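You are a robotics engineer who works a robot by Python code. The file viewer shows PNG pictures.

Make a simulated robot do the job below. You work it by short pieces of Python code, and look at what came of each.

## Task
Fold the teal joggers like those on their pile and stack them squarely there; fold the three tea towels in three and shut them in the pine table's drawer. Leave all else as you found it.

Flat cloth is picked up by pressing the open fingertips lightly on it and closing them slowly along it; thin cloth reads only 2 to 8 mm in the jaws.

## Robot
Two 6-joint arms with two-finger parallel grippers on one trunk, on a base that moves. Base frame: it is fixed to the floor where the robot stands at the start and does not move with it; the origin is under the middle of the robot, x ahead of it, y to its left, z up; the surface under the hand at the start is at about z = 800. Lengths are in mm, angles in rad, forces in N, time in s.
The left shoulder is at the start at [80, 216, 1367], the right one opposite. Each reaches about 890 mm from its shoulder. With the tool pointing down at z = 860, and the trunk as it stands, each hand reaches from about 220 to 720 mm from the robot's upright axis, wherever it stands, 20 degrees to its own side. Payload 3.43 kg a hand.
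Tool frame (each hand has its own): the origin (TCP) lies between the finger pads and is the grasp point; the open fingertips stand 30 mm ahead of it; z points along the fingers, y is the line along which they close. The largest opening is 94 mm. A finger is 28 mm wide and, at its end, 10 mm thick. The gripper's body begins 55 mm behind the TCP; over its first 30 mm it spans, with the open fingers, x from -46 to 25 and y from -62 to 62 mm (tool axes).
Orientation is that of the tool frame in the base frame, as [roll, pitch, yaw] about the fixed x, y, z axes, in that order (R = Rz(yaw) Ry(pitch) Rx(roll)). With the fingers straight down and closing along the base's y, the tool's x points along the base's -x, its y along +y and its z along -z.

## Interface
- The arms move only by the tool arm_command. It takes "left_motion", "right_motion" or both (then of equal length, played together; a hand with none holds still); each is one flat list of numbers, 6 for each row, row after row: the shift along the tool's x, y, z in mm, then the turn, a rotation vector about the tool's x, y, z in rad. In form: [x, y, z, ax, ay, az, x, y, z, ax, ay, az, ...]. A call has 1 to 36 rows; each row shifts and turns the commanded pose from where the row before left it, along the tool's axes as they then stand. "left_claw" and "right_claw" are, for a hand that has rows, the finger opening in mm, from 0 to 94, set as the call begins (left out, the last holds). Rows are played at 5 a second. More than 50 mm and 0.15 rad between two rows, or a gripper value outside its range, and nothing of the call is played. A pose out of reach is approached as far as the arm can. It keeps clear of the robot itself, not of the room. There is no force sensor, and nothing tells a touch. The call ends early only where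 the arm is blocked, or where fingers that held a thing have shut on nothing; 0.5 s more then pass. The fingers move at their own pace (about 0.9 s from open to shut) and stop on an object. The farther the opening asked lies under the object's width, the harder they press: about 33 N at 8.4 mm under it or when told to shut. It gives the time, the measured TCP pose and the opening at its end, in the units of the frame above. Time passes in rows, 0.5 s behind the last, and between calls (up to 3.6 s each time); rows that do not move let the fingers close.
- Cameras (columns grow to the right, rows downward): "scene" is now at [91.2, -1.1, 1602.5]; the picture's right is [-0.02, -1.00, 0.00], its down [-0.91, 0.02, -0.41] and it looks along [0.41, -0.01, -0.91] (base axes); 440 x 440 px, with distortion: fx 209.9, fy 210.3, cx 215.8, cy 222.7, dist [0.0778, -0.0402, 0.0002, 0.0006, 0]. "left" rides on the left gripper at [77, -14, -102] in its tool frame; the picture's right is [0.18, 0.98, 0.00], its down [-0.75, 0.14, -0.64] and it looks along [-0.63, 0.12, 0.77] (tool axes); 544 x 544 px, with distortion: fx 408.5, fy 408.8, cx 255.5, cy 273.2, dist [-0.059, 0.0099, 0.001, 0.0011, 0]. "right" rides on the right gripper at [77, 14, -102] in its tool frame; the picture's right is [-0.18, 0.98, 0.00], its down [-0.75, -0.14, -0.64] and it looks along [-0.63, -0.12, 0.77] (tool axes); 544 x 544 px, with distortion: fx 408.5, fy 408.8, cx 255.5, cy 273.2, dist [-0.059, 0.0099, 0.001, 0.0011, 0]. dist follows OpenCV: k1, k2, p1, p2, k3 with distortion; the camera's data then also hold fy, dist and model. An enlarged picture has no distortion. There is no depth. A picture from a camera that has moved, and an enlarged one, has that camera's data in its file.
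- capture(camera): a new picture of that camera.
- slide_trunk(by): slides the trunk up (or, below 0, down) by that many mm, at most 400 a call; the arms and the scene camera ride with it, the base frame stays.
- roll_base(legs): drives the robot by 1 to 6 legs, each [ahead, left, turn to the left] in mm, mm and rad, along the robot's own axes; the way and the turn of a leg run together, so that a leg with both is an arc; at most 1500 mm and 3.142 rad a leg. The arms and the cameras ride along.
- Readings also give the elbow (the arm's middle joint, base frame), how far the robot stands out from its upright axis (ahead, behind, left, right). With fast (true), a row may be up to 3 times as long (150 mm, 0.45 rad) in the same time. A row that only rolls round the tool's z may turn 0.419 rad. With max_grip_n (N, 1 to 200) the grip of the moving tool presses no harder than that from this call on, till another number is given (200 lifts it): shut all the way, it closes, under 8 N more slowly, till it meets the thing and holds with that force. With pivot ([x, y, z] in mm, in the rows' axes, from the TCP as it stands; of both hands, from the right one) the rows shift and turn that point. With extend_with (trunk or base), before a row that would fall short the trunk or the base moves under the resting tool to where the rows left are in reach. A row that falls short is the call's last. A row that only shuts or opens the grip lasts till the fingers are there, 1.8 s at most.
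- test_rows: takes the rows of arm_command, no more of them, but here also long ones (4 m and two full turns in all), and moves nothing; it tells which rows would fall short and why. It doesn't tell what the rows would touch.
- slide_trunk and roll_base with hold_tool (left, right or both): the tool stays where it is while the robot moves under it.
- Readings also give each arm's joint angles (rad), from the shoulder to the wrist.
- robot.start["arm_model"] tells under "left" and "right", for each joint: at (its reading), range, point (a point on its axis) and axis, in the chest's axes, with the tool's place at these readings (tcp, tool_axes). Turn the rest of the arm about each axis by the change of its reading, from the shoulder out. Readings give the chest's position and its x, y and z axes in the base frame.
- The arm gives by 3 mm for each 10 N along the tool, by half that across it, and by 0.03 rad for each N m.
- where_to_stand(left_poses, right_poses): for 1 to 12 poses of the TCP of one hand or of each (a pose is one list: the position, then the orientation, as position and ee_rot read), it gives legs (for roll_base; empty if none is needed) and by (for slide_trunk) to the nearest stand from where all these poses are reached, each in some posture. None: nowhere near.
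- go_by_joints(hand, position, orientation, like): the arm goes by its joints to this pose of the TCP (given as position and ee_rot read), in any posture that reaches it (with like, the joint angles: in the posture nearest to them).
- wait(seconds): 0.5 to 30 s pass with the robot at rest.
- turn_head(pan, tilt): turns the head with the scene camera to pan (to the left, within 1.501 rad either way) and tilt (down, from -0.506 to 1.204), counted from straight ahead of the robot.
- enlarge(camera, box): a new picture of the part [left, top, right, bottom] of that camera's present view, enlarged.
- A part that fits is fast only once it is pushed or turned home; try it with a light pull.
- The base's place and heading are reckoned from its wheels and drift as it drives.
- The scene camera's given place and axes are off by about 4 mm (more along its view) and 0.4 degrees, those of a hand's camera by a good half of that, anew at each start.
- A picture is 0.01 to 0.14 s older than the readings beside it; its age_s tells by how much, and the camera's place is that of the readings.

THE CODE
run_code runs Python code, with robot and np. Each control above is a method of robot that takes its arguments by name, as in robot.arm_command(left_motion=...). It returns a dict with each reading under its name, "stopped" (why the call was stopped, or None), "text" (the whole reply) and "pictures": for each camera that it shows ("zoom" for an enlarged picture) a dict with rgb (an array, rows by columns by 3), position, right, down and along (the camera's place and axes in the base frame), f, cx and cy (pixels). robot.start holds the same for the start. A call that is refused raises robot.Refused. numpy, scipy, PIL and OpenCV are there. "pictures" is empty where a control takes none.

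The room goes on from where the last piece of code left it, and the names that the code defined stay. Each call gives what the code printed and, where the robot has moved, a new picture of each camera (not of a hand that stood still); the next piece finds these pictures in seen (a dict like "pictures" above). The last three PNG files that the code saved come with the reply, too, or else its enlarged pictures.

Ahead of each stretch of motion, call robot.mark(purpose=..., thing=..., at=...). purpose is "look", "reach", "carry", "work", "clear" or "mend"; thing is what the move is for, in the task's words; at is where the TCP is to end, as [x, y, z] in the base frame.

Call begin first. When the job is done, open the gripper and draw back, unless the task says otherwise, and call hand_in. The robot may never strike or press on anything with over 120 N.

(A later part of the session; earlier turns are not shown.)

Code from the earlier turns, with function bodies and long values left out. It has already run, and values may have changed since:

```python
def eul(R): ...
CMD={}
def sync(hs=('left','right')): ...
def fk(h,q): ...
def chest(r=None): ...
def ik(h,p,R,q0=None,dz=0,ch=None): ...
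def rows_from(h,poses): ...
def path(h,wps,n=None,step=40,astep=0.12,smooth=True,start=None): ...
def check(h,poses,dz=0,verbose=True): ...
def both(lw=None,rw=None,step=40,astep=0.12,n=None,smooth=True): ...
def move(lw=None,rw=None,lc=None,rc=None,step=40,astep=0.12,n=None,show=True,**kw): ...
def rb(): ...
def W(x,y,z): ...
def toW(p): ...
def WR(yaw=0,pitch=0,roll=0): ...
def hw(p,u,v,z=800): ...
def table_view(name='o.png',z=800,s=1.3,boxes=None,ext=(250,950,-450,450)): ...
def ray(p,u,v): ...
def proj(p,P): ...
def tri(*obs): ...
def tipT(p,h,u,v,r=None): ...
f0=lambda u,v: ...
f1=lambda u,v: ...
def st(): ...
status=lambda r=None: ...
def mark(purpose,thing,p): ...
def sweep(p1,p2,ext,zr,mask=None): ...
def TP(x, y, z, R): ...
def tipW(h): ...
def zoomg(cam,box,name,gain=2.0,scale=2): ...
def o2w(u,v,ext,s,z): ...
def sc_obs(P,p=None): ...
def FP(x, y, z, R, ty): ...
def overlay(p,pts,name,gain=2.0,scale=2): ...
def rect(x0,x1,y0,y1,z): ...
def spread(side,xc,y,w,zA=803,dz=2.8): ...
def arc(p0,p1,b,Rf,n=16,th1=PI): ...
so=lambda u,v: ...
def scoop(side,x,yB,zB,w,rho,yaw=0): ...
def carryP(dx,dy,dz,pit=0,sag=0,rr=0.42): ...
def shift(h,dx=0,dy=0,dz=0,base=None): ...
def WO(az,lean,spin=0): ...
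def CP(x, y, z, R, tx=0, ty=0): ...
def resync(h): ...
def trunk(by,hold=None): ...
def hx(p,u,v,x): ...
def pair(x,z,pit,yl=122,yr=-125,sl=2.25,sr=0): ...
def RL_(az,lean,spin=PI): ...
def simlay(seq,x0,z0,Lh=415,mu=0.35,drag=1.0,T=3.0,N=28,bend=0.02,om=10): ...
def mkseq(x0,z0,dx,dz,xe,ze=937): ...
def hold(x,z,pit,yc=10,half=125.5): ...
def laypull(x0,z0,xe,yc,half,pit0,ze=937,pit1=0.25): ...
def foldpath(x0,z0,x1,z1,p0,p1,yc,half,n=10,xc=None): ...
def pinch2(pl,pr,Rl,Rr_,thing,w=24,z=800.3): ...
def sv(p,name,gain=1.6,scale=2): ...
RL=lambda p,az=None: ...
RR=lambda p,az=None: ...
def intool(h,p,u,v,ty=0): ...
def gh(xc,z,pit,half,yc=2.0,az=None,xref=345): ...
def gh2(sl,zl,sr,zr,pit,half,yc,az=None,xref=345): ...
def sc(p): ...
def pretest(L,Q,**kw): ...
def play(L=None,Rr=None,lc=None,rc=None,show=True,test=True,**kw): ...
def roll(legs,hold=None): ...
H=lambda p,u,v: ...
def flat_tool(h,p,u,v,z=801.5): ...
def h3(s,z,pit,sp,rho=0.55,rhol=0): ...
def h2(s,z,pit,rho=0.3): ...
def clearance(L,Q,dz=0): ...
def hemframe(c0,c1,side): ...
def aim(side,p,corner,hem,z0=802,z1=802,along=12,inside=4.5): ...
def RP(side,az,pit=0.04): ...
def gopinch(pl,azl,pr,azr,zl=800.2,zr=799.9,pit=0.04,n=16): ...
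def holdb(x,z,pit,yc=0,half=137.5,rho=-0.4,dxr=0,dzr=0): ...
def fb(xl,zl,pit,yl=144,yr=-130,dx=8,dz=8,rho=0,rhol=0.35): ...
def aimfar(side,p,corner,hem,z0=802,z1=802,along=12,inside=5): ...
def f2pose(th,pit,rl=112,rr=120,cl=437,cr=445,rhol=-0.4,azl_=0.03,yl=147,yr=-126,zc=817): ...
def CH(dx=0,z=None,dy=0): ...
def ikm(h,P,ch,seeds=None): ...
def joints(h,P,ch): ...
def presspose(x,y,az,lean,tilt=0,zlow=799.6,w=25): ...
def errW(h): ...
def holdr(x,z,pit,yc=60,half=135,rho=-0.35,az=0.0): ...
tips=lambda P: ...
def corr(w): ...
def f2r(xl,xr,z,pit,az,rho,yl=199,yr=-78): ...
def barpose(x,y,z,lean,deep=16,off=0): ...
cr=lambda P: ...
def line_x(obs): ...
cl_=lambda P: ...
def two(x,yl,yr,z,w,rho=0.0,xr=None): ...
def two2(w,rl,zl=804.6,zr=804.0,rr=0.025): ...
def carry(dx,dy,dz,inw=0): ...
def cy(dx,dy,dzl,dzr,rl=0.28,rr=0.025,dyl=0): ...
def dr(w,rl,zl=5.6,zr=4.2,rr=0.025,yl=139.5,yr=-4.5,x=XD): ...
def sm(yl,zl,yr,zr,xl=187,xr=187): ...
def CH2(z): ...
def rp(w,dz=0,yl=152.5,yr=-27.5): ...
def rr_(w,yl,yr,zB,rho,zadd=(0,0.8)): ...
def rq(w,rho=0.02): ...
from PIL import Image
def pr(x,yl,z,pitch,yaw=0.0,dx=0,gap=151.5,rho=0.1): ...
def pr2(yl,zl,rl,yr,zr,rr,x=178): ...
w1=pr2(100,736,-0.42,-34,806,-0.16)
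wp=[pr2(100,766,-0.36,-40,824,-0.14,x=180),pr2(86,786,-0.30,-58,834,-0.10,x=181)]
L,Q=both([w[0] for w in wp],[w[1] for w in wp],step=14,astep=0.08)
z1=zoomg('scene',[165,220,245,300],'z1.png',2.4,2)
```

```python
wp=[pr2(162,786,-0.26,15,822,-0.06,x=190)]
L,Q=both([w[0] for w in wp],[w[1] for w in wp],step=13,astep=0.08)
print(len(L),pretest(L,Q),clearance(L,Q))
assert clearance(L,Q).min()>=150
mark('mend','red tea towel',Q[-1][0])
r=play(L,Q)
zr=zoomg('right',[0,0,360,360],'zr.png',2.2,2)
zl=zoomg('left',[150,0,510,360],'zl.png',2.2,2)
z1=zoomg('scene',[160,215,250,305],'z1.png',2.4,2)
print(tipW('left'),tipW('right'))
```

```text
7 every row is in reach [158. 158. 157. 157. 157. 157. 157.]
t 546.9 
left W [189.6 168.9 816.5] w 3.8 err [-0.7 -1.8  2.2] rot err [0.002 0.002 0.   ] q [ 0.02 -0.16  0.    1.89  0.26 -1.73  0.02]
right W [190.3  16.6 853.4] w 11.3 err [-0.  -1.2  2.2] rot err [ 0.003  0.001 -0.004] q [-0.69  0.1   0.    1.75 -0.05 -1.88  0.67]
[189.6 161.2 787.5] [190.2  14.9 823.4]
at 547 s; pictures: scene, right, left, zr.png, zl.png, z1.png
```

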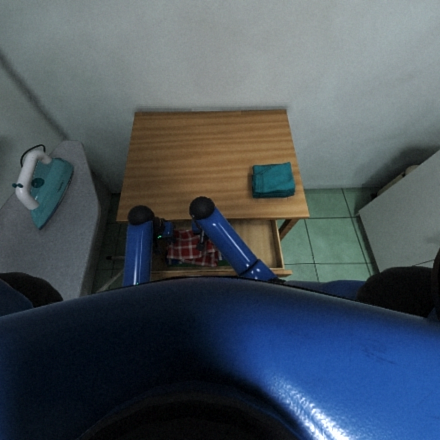

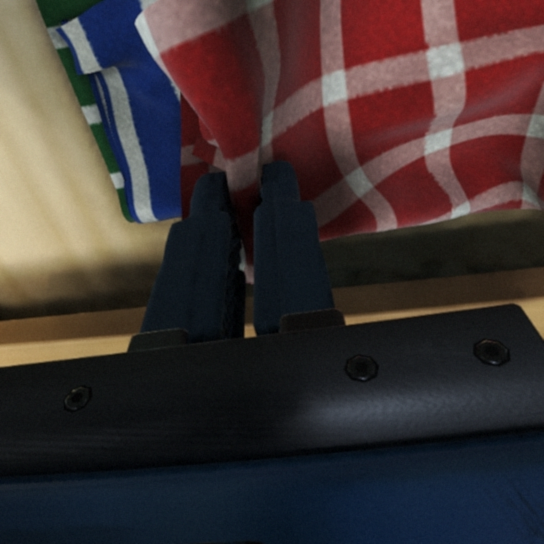

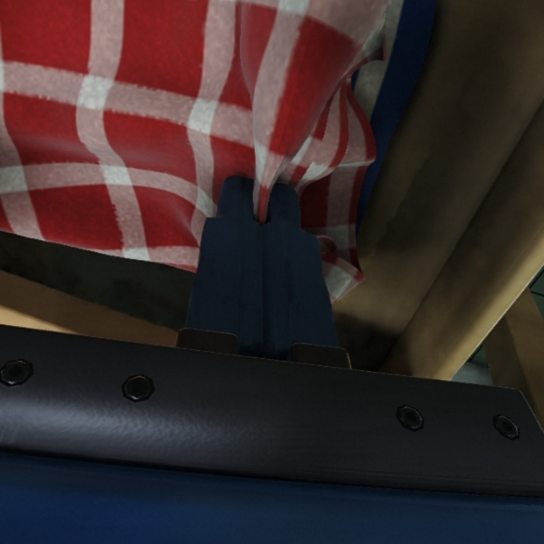

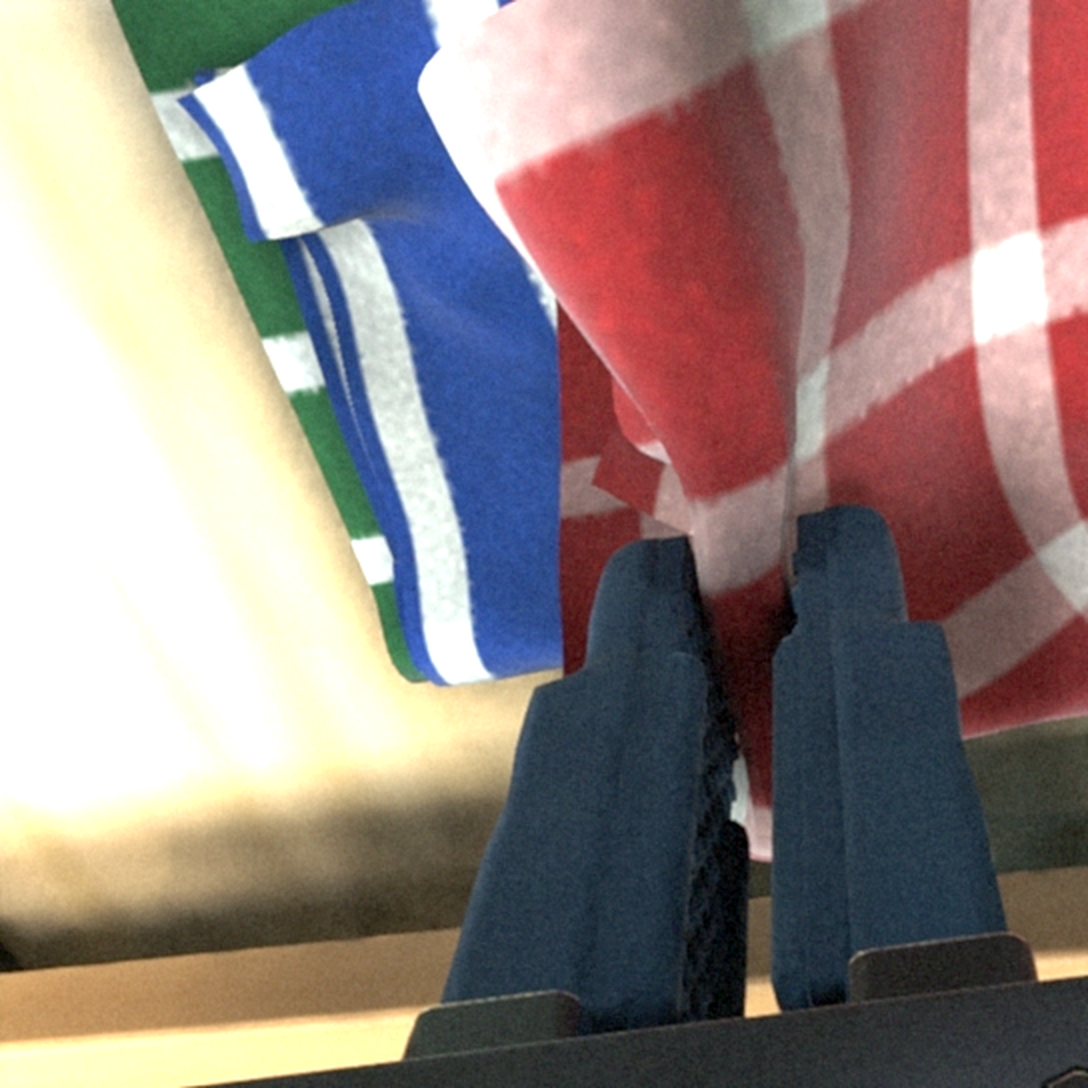

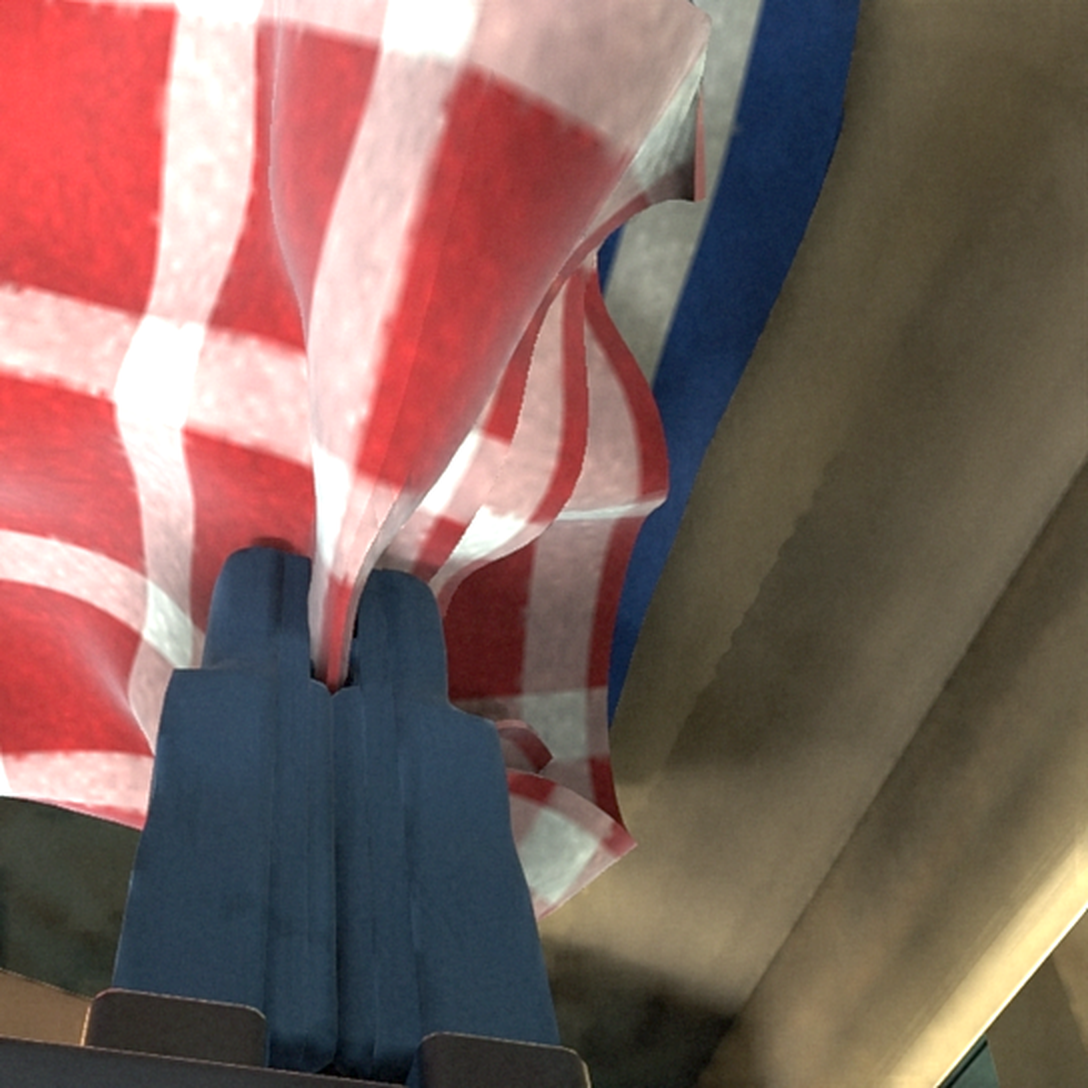

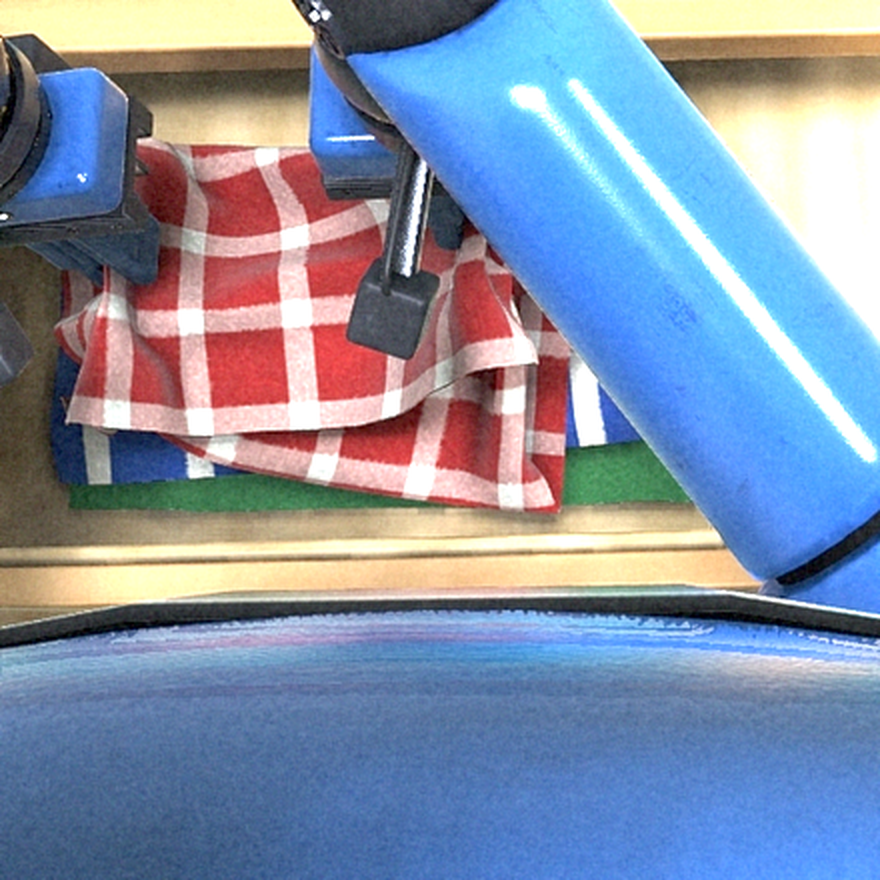

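```python
for n,(u,v) in dict(nearR=(560,512),edgeMid=(569,350),S6=(510,495),S5=(420,482),S4=(322,465),blueL=(60,480),greenL=(72,507)).items():
    print(n,hw(z1,u/2,v/2,718),hw(z1,u/2,v/2,735))
for n,(u,v) in dict(edge1=(558,310),edge2=(563,670),midcorner=(595,483),blueNR=(180,100),blueFR=(435,682),greenFR=(410,680)).items():
    print(n,hw(zr,u/2,v/2,718),hw(zr,u/2,v/2,735),hw(zr,u/2,v/2,755))
print('top corner',tri((z1,537/2,362/2),(zr,420/2,85/2)))
print('top left corner',tri((z1,70/2,420/2),(zl,700/2,15/2)))
z2=zoomg('scene',[195,240,235,280],'z2.png',2.6,2)
```

```text
nearR [ 92.5 -11.4 718. ] [ 88.8 -11.2 735. ]
edgeMid [164.4 -17.4 718. ] [159.4 -17.1 735. ]
S6 [100.4   9.9 718. ] [ 96.6   9.7 735. ]
S5 [107.   48.7 718. ] [103.   47.8 735. ]
S4 [115.5  91.2 718. ] [111.4  89.5 735. ]
blueL [111.7 204.4 718. ] [107.7 200.5 735. ]
greenL [ 99.9 198.4 718. ] [ 96.1 194.6 735. ]
edge1 [173.2 -31.9 718. ] [168.9 -27.  735. ] [163.8 -21.2 755. ]
edge2 [252.6 -55.9 718. ] [242.5 -49.2 735. ] [230.8 -41.4 755. ]
midcorner [208.4 -34.8 718. ] [201.5 -29.7 735. ] [193.5 -23.6 755. ]
blueNR [127.6 -87.8 718. ] [126.6 -78.9 735. ] [125.4 -68.4 755. ]
blueFR [251.2 -88.1 718. ] [241.3 -79.2 735. ] [229.6 -68.6 755. ]
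greenFR [249.7 -94.1 718. ] [239.9 -84.7 735. ] [228.4 -73.6 755. ]
top corner (array([123.2,  -2.5, 840.9]), [0.4, 0.4])
top left corner (array([116.9, 183.2, 798.6]), [0.5, 0.5])
at 547 s; pictures: z2.png
```

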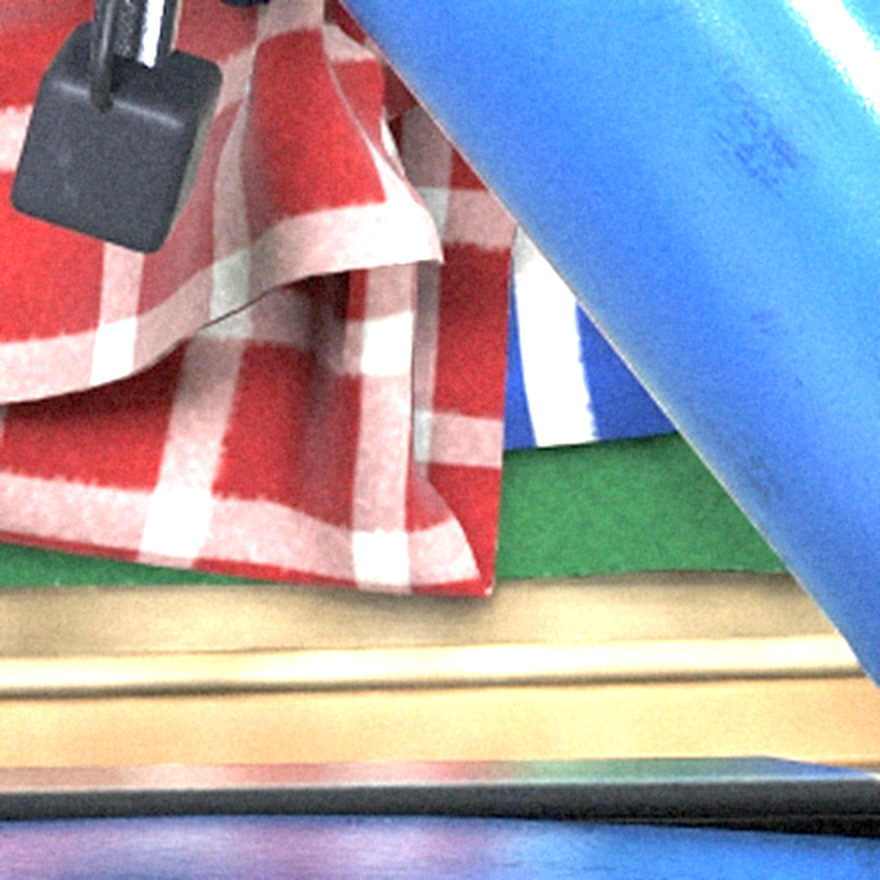

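```python
def pr3(l,r): return corr((TP(l[0],l[1],l[2],WR(0,0,l[3])),TP(r[0],r[1],r[2],WR(0,0,r[3]))))
wp=[pr3((181,165,770,-0.22),(177,19,776,0.04)),pr3((173,153,749,-0.17),(170,3,746,0.09)),pr3((172,130,729,-0.12),(170,-21,730,0.1))]
L,Q=both([w[0] for w in wp],[w[1] for w in wp],step=12,astep=0.08)
print(len(L),pretest(L,Q),clearance(L,Q))
assert clearance(L,Q).min()>=150
mark('carry','red tea towel',Q[-1][0])
r=play(L,Q)
zr=zoomg('right',[0,0,360,360],'zr.png',2.2,2)
zl=zoomg('left',[150,0,510,360],'zl.png',2.2,2)
z1=zoomg('scene',[160,215,250,305],'z1.png',2.4,2)
print(tipW('left'),tipW('right'))
```

```text
12 every row is in reach [157. 157. 157. 153. 149. 148. 149. 149. 150. 153. 155. 158.]
Traceback (most recent call last):
  File "code281", line 5, in <module>
    assert clearance(L,Q).min()>=150
           ^^^^^^^^^^^^^^^^^^^^^^^^^
AssertionError
at 547 s; pictures: scene
```

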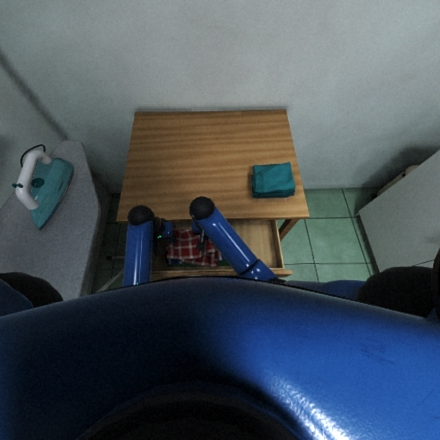

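```python
def sync(wp,ns):
    L=[];Q=[];a=(CMD['left'],CMD['right'])
    for w,n in zip(wp,ns):
        L+=path('left',[w[0]],n,smooth=False,start=a[0]); Q+=path('right',[w[1]],n,smooth=False,start=a[1]); a=w
    return L,Q
L,Q=sync(wp,[5,4,4])
print(len(L),pretest(L,Q),clearance(L,Q))
assert clearance(L,Q).min()>=150
mark('carry','red tea towel',Q[-1][0])
r=play(L,Q)
zr=zoomg('right',[0,0,360,360],'zr.png',2.2,2)
zl=zoomg('left',[150,0,510,360],'zl.png',2.2,2)
z1=zoomg('scene',[160,215,250,305],'z1.png',2.4,2)
print(tipW('left'),tipW('right'))
```

```text
13 every row is in reach [156. 155. 155. 154. 154. 155. 156. 157. 158. 158. 158. 158. 158.]
t 549.9 
left W [171.6 133.  760.5] w 3.8 err [-0.7 -1.6  2.4] rot err [-0.     0.002  0.001] q [-0.2  -0.19  0.    1.76  0.12 -1.54  0.21]
right W [170.2 -24.5 761.4] w 11.5 err [-0.1 -1.5  2.2] rot err [0.003 0.004 0.   ] q [-0.55 -0.07  0.    1.64  0.09 -1.52  0.54]
[171.5 129.4 730.7] [170.  -21.4 731.6]
at 550 s; pictures: scene, right, left, zr.png, zl.png, z1.png
```

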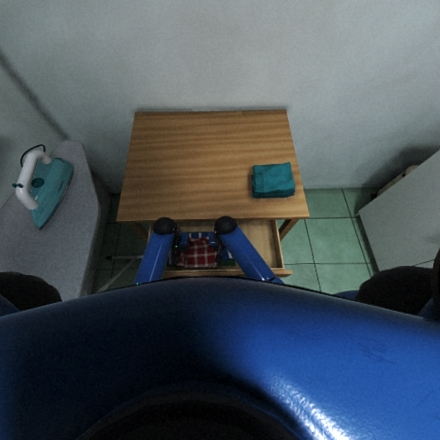

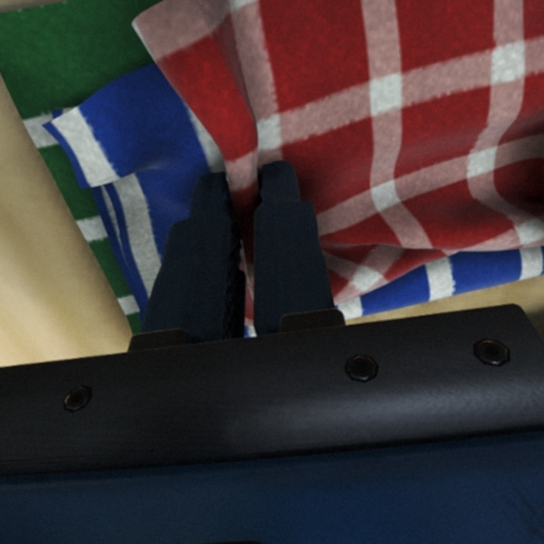

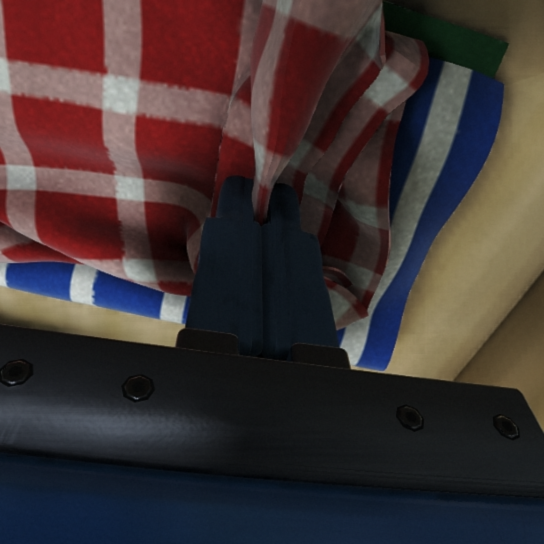

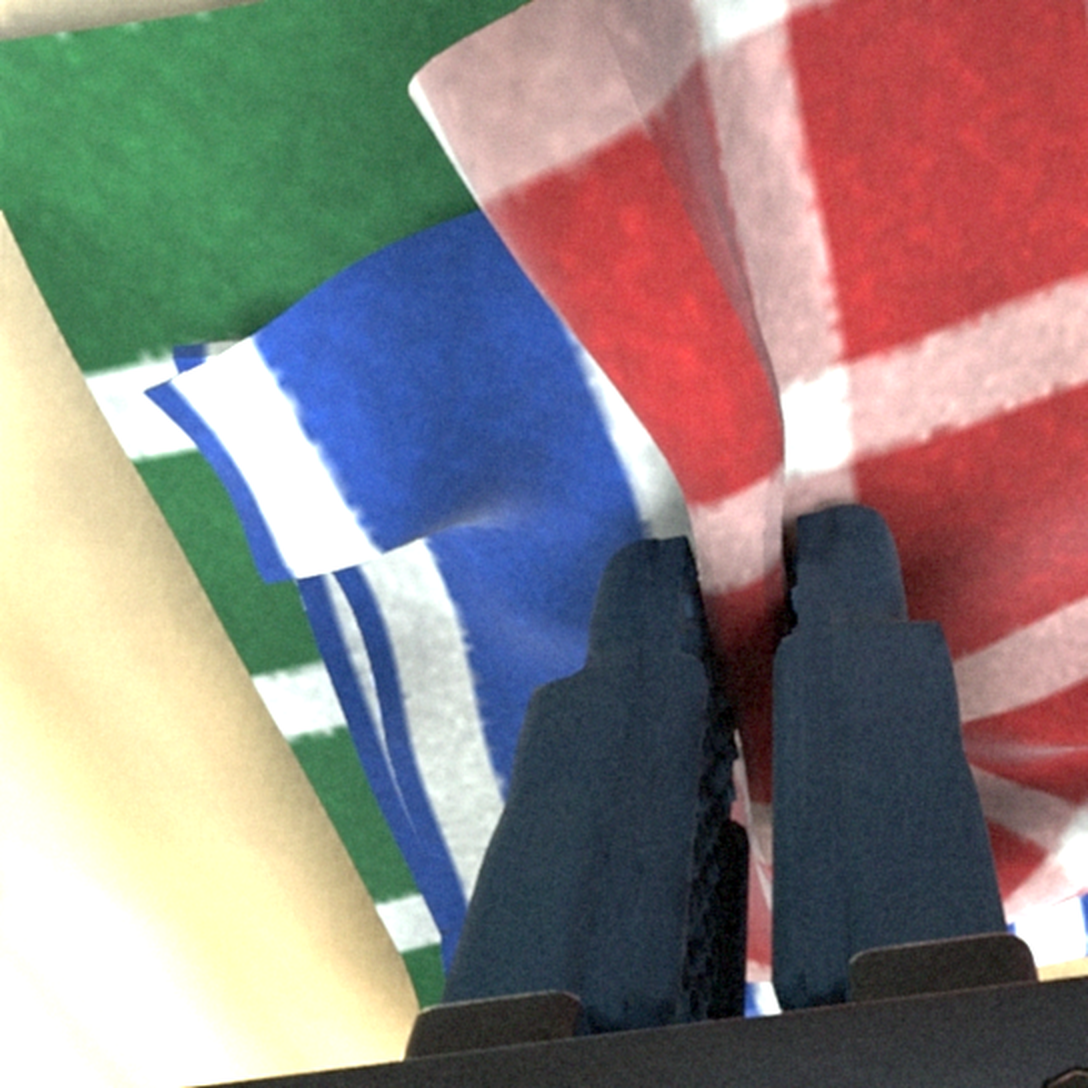

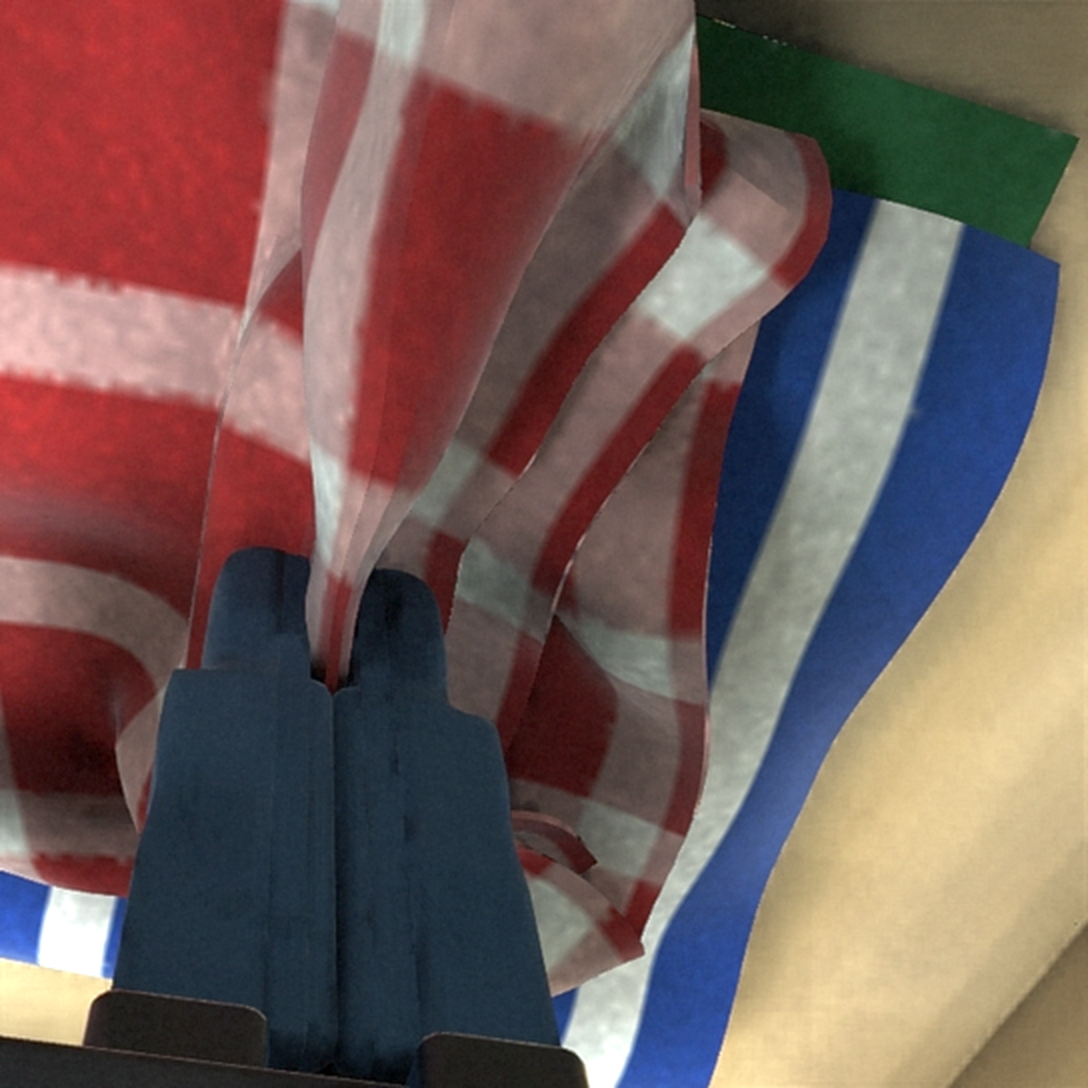

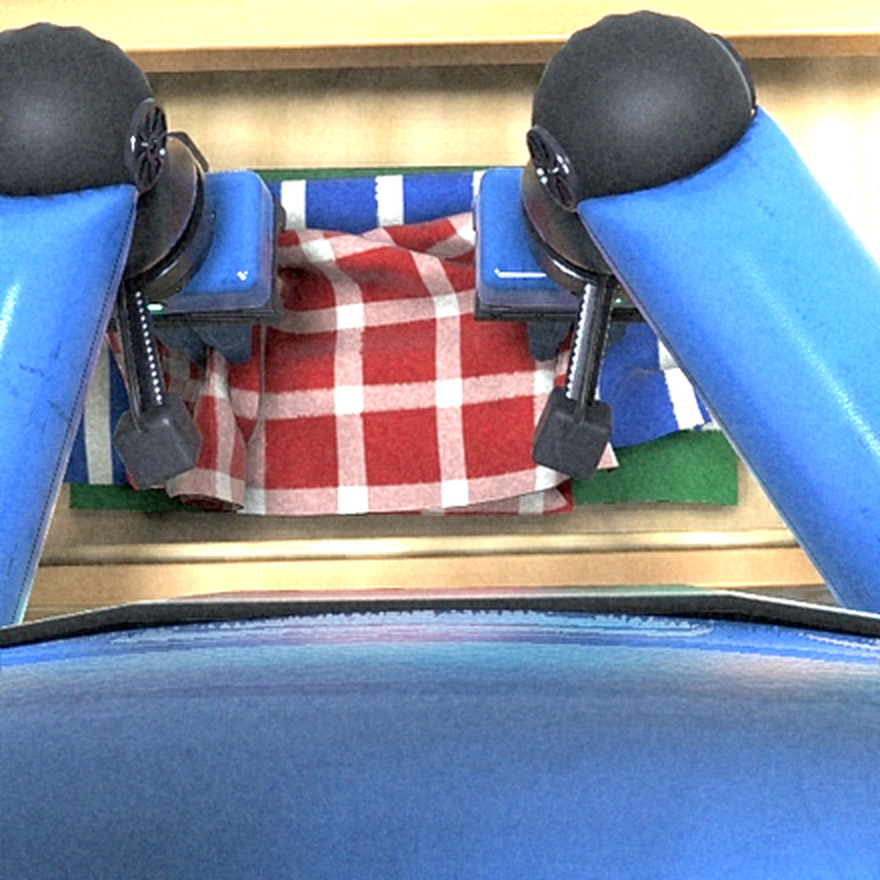

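```python
wp=[pr3((173,134,760,-0.14),(171,-16,748,0.09)),pr3((175,160,772,-0.14),(173,11,756,0.09)),pr3((177,191,772,-0.14),(175,42,752,0.1))]
L,Q=sync(wp,[2,2,3])
print(len(L),pretest(L,Q),clearance(L,Q))
assert clearance(L,Q).min()>=150
mark('mend','red tea towel',L[-1][0])
r=play(L,Q)
zr=zoomg('right',[0,0,360,360],'zr.png',2.2,2)
zl=zoomg('left',[150,0,510,360],'zl.png',2.2,2)
z1=zoomg('scene',[155,215,245,305],'z1.png',2.4,2)
print(tipW('left'),tipW('right'))
```

```text
7 every row is in reach [157. 157. 157. 157. 157. 157. 157.]
t 551.9 
left W [176.2 194.7 803.1] w 3.8 err [-1.1 -1.4  2.1] rot err [ 0.003 -0.001  0.001] q [ 0.03 -0.2   0.    1.9   0.14 -1.7  -0.  ]
right W [175.5  38.9 783.4] w 11.3 err [ 0.2 -1.1  2.2] rot err [0.    0.003 0.   ] q [-0.69  0.04  0.    1.59  0.08 -1.57  0.69]
[176.2 190.7 773.4] [175.4  41.9 753.5]
at 552 s; pictures: scene, right, left, zr.png, zl.png, z1.png
```

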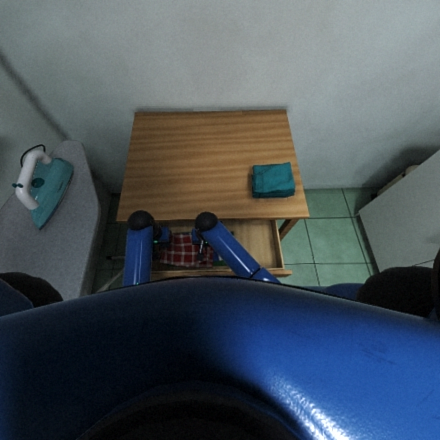

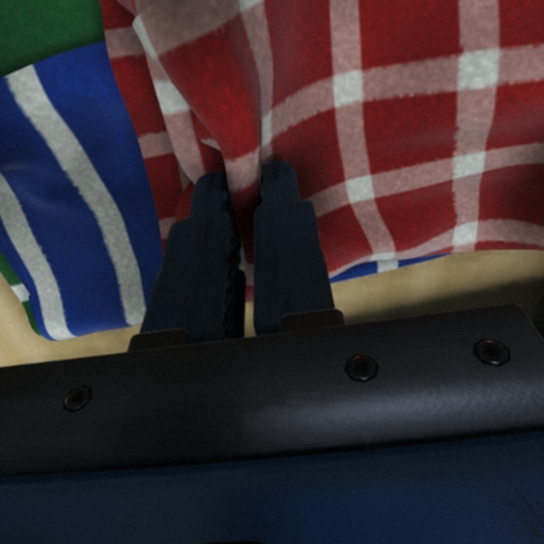

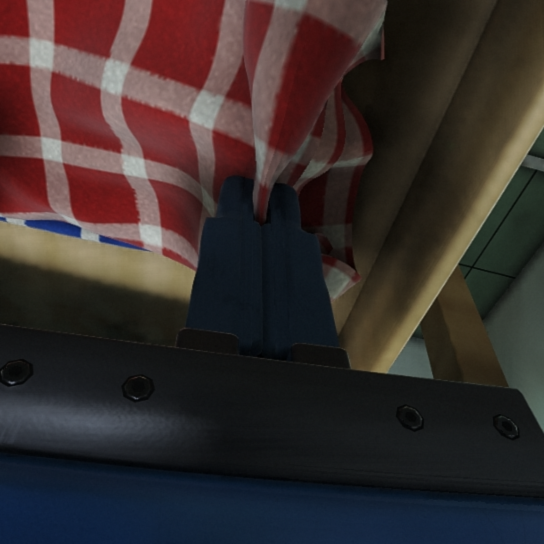

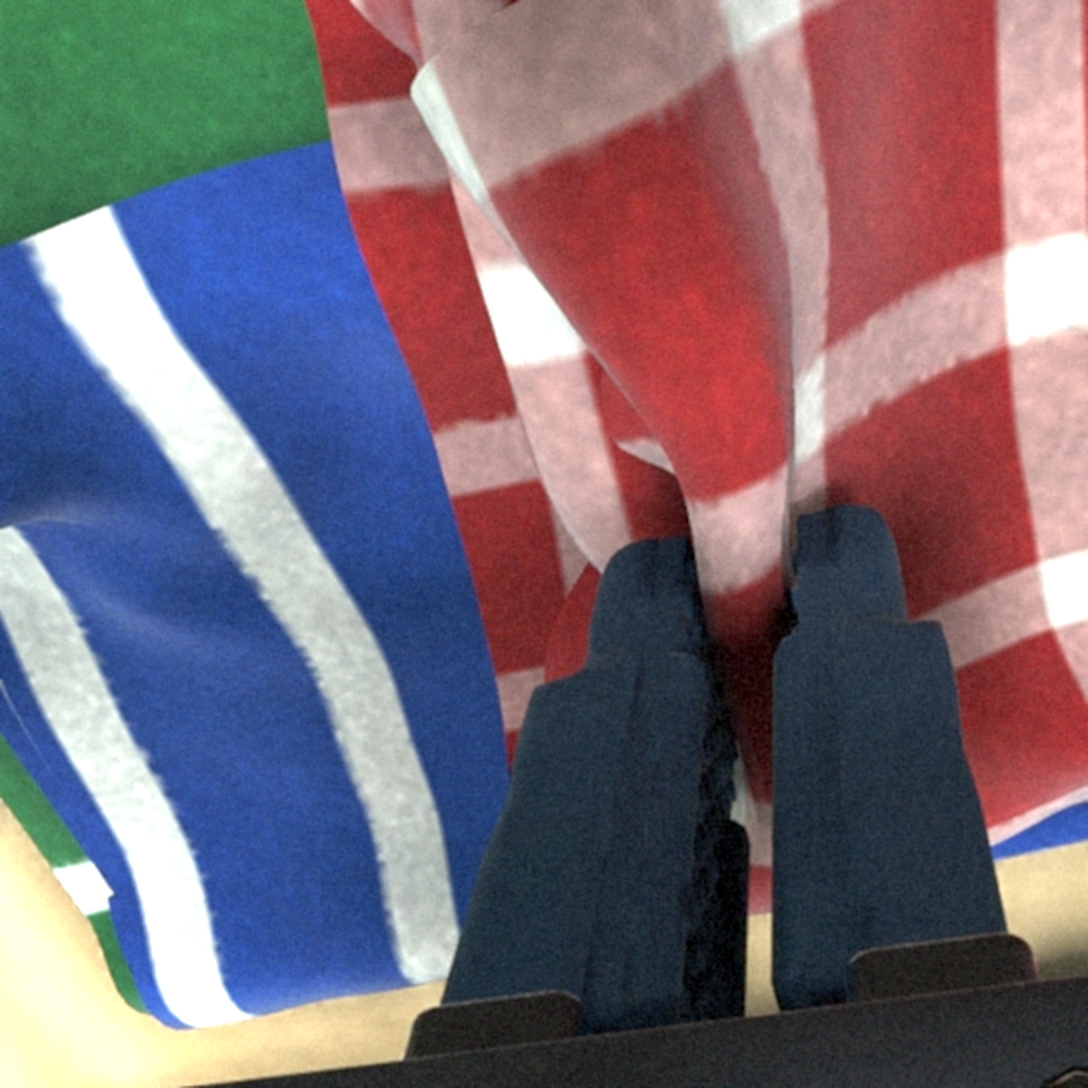

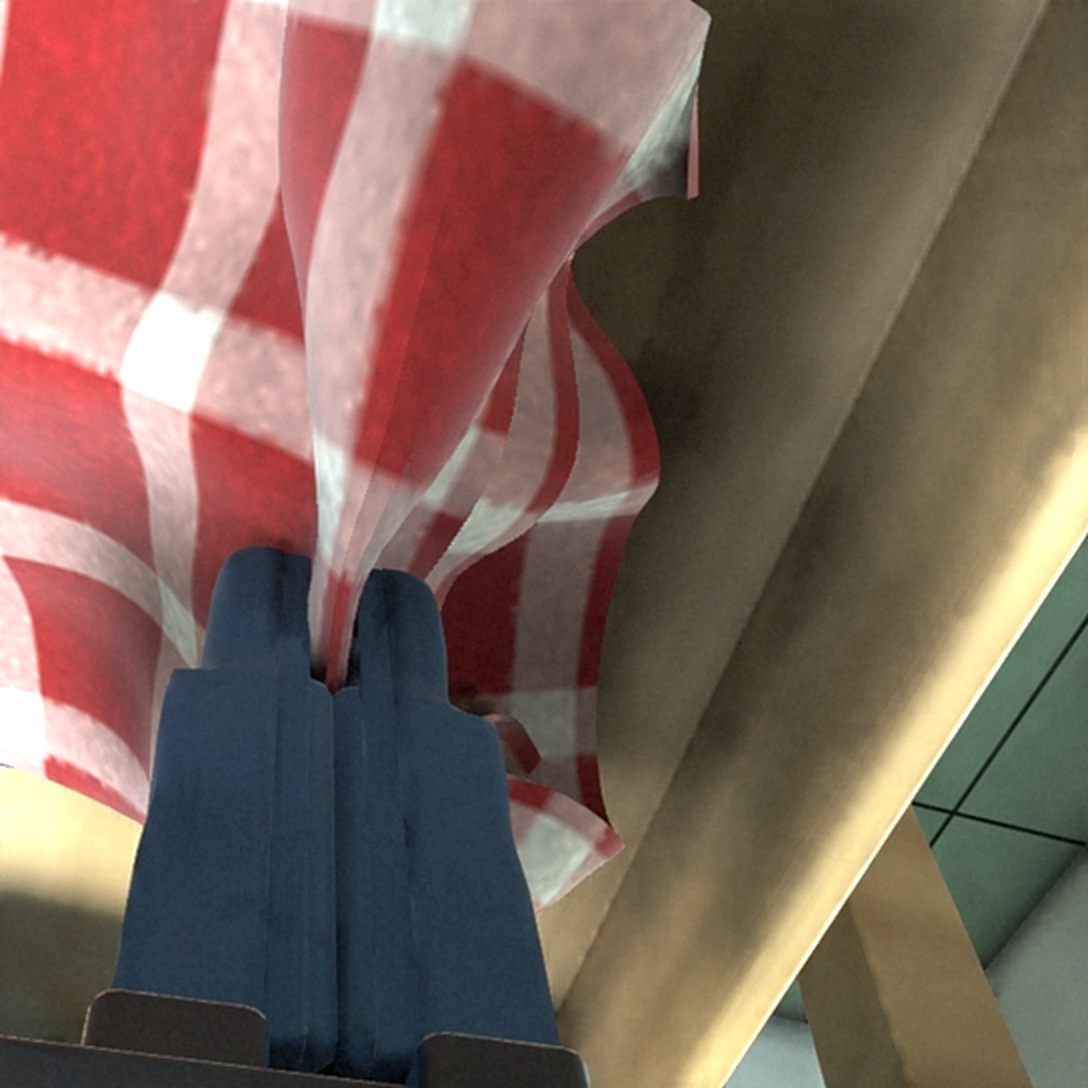

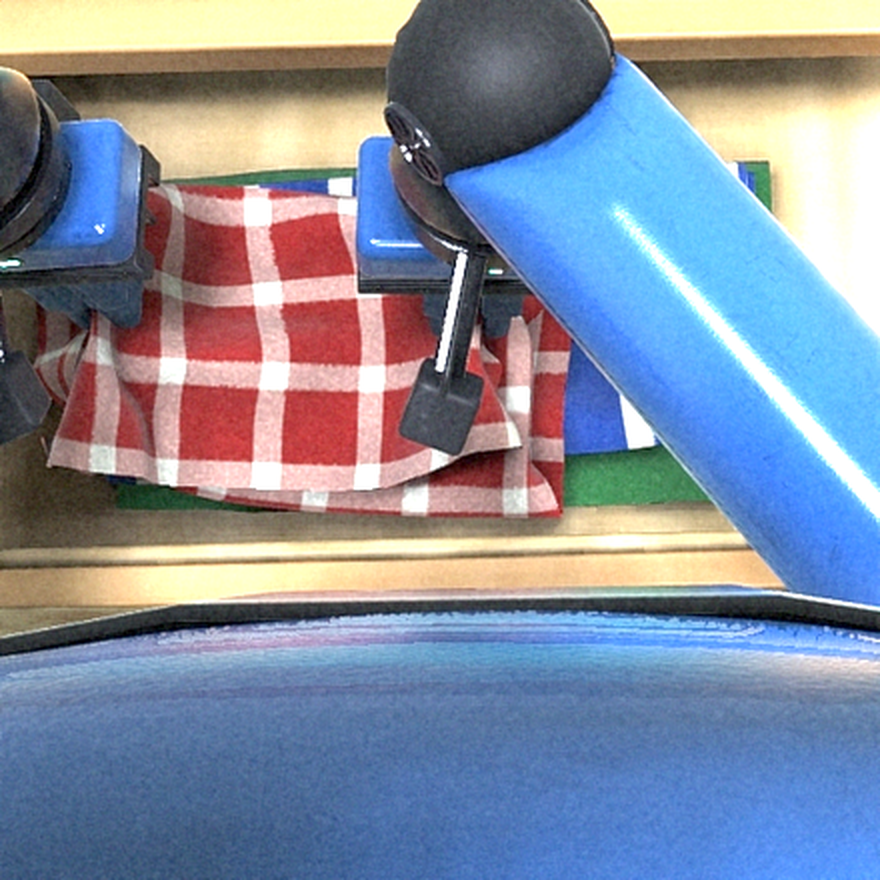

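```python
wp=[pr3((174,191,772,-0.2),(171,51,730,0.1)),pr3((173,191,770,-0.24),(170,57,709,0.1))]
L,Q=sync(wp,[2,3])
print(len(L),pretest(L,Q),clearance(L,Q))
assert clearance(L,Q).min()>=150
mark('carry','red tea towel',Q[-1][0])
r=play(L,Q)
zr=zoomg('right',[0,0,360,360],'zr.png',2.2,2)
z1=zoomg('scene',[155,215,245,305],'z1.png',2.4,2)
print(tipW('left'),tipW('right'))
```

```text
5 every row is in reach [155. 153. 152. 150. 150.]
t 553.4 
left W [172.6 197.  800.6] w 3.8 err [-0.7 -2.1  2.2] rot err [ 0.    -0.     0.002] q [ 0.11 -0.21  0.    1.88  0.24 -1.7  -0.07]
right W [170.1  53.6 741. ] w 11.5 err [-0.2 -1.4  2.8] rot err [-0.002  0.004  0.   ] q [-0.73  0.07  0.    1.42  0.08 -1.43  0.71]
[172.6 189.9 771.5] [170.   56.6 711.1]
at 554 s; pictures: scene, right, left, zr.png, z1.png
```

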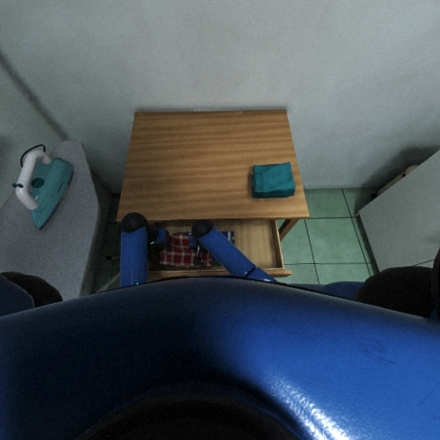

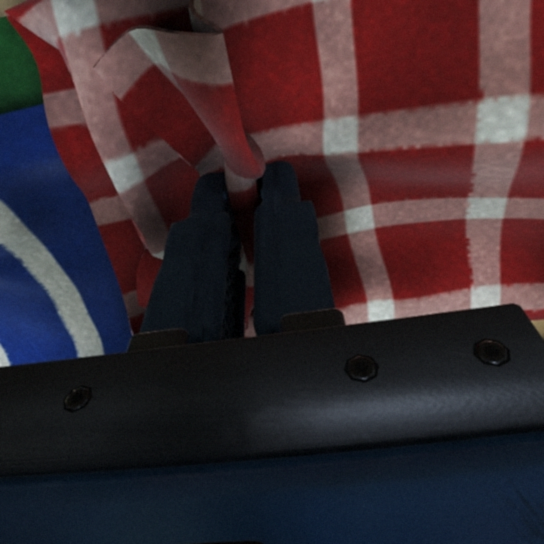

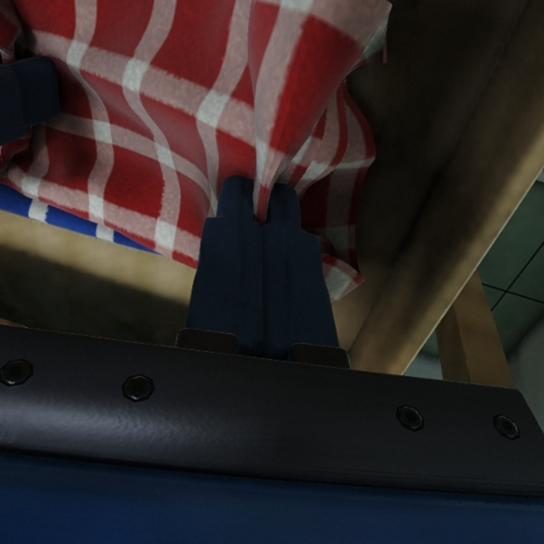

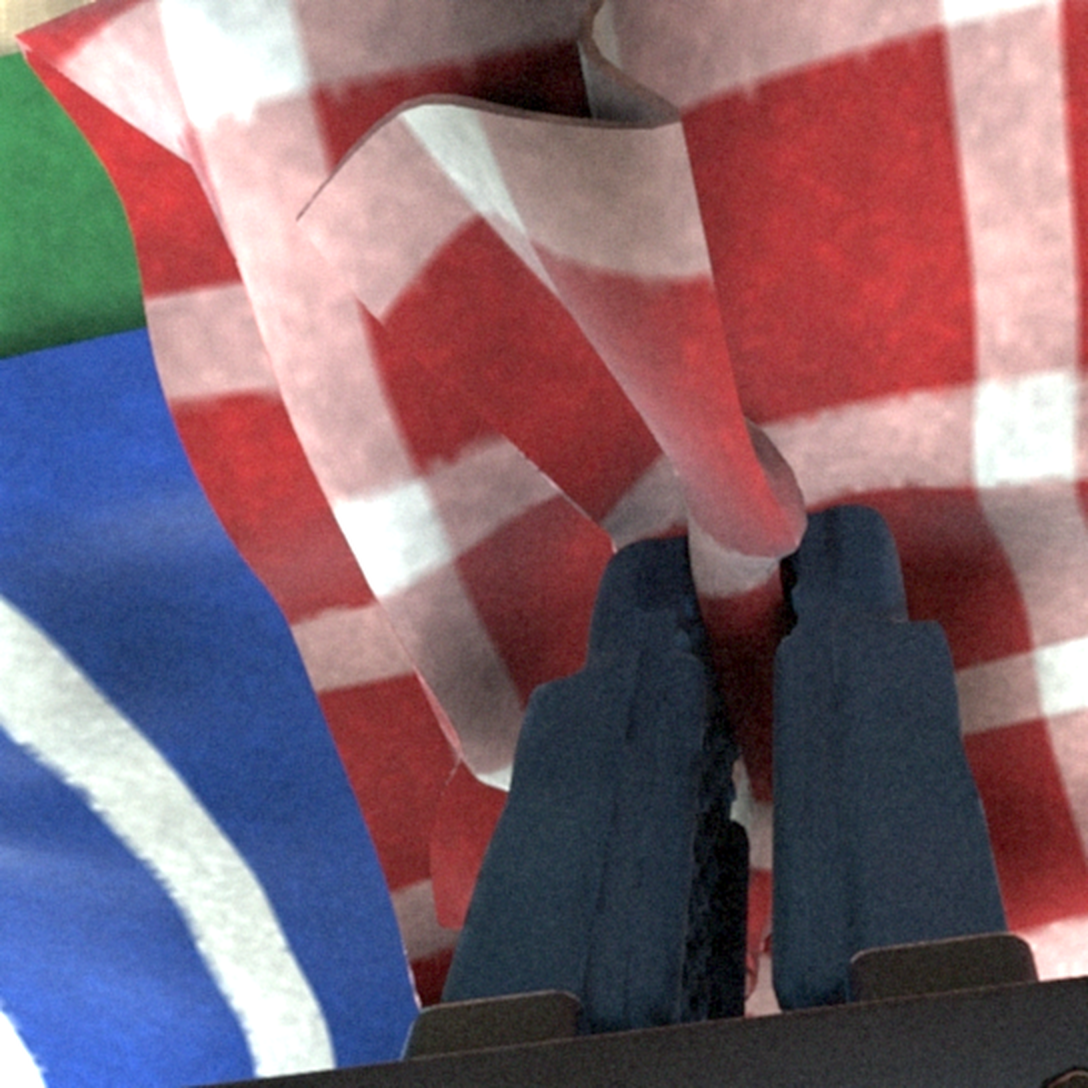

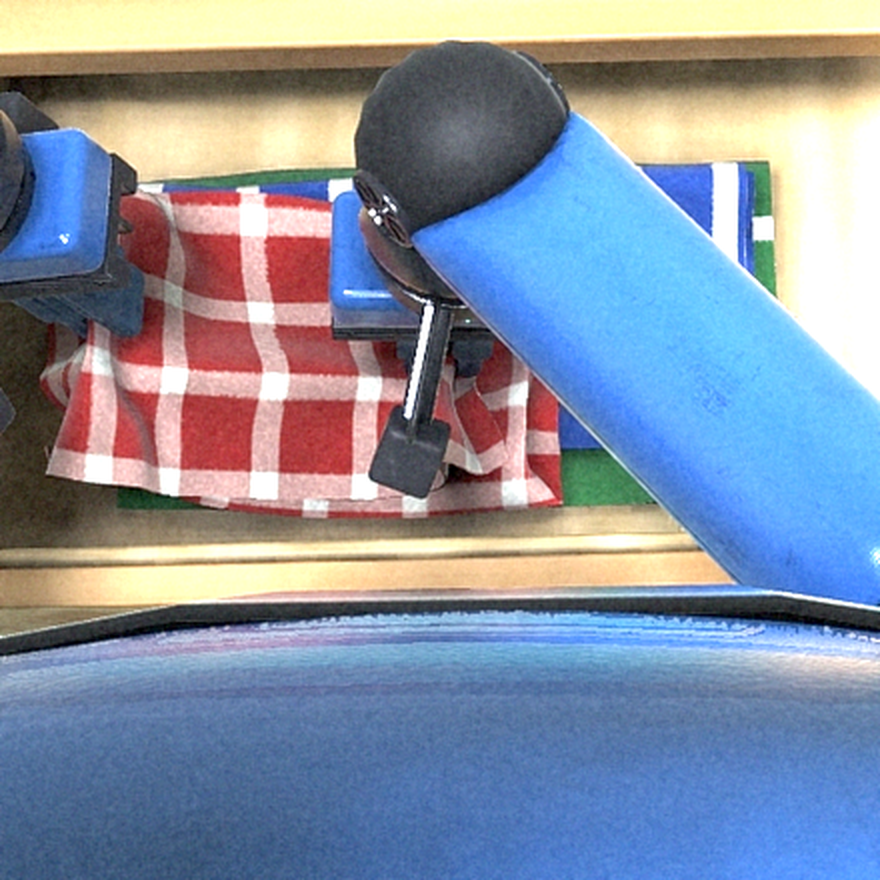

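```python
for n,(u,v) in dict(nearcorner=(20,40),e1=(145,300),e2=(290,625),e3=(395,895),e4=(415,1000),midS7=(385,535),midcorner=(445,925),topcorner=(300,217),topedge=(612,545),S5a=(1000,10),S5b=(1025,430),S5c=(1075,670)).items():
    print(n,hw(zr,u/2,v/2,713),hw(zr,u/2,v/2,722),hw(zr,u/2,v/2,735))
print('scene')
for n,(u,v) in dict(nearR=(562,505),S7=(513,495),S6=(415,508),S5=(315,508),S4=(212,500),tS5=(365,490),tS5m=(368,385),tS4=(265,487),tS4m=(275,385),tS4f=(253,200),tS3=(168,480),tS3f=(165,200),blueS=(342,188),greenR=(772,165),greenL=(118,505)).items():
    print(n,hw(z1,u/2,v/2,715),hw(z1,u/2,v/2,740))
pl=seen['left']; Image.fromarray((255*np.clip(pl['rgb']/255.*2.2,0,1)**0.8).astype(np.uint8)).resize((1088,1088),Image.LANCZOS).save('l.png')
pr_=seen['right']; Image.fromarray((255*np.clip(pr_['rgb']/255.*2.2,0,1)**0.8).astype(np.uint8)).resize((1088,1088),Image.LANCZOS).save('r.png')
```

```text
nearcorner [ 93.8   1.6 713. ] [ 93.8   5.4 722. ] [ 93.8  11.  735. ]
e1 [115.9   1.2 713. ] [114.3   5.1 722. ] [112.1  10.7 735. ]
e2 [153.   -0.8 713. ] [148.9   3.3 722. ] [143.   9. 735.]
e3 [196.6  -5.1 713. ] [189.5  -0.8 722. ] [179.2   5.4 735. ]
e4 [217.6 -10.3 713. ] [209.1  -5.7 722. ] [196.7   1.  735. ]
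midS7 [144.7  14.4 713. ] [141.2  17.4 722. ] [136.1  21.7 735. ]
midcorner [ 2.039e+02 -5.000e-01  7.130e+02] [196.4   3.5 722. ] [185.4   9.3 735. ]
topcorner [111.9  19.1 713. ] [110.6  21.8 722. ] [108.8  25.6 735. ]
topedge [151.7  39.3 713. ] [147.7  40.5 722. ] [142.   42.3 735. ]
S5a [108.4  88.5 713. ] [107.4  86.3 722. ] [105.9  83.2 735. ]
S5b [148.8  88.7 713. ] [145.   86.6 722. ] [139.5  83.5 735. ]
S5c [182.6  93.7 713. ] [176.5  91.2 722. ] [167.6  87.6 735. ]
scene
nearR [ 96.6   8.5 715. ] [ 91.1   8.2 740. ]
S7 [101.5  29.6 715. ] [ 95.9  28.7 740. ]
S6 [ 96.9  71.8 715. ] [ 91.4  69.8 740. ]
S5 [ 98.  114.9 715. ] [ 92.4 111.7 740. ]
S4 [102.5 159.4 715. ] [ 96.9 154.9 740. ]
tS5 [105.2  93.5 715. ] [ 99.5  90.9 740. ]
tS5m [151.9  93.2 715. ] [144.8  90.5 740. ]
tS4 [107.6 136.8 715. ] [101.8 132.9 740. ]
tS4m [152.9 134.2 715. ] [145.8 130.4 740. ]
tS4f [240.4 147.6 715. ] [230.9 143.5 740. ]
tS3 [111.7 178.9 715. ] [105.8 173.9 740. ]
tS3f [241.4 188.  715. ] [231.9 182.7 740. ]
blueS [245.3 106.9 715. ] [235.6 103.9 740. ]
greenR [251.8 -91.5 715. ] [241.9 -88.9 740. ]
greenL [101.4 199.8 715. ] [ 95.7 194.2 740. ]
at 554 s; pictures: l.png, r.png
```

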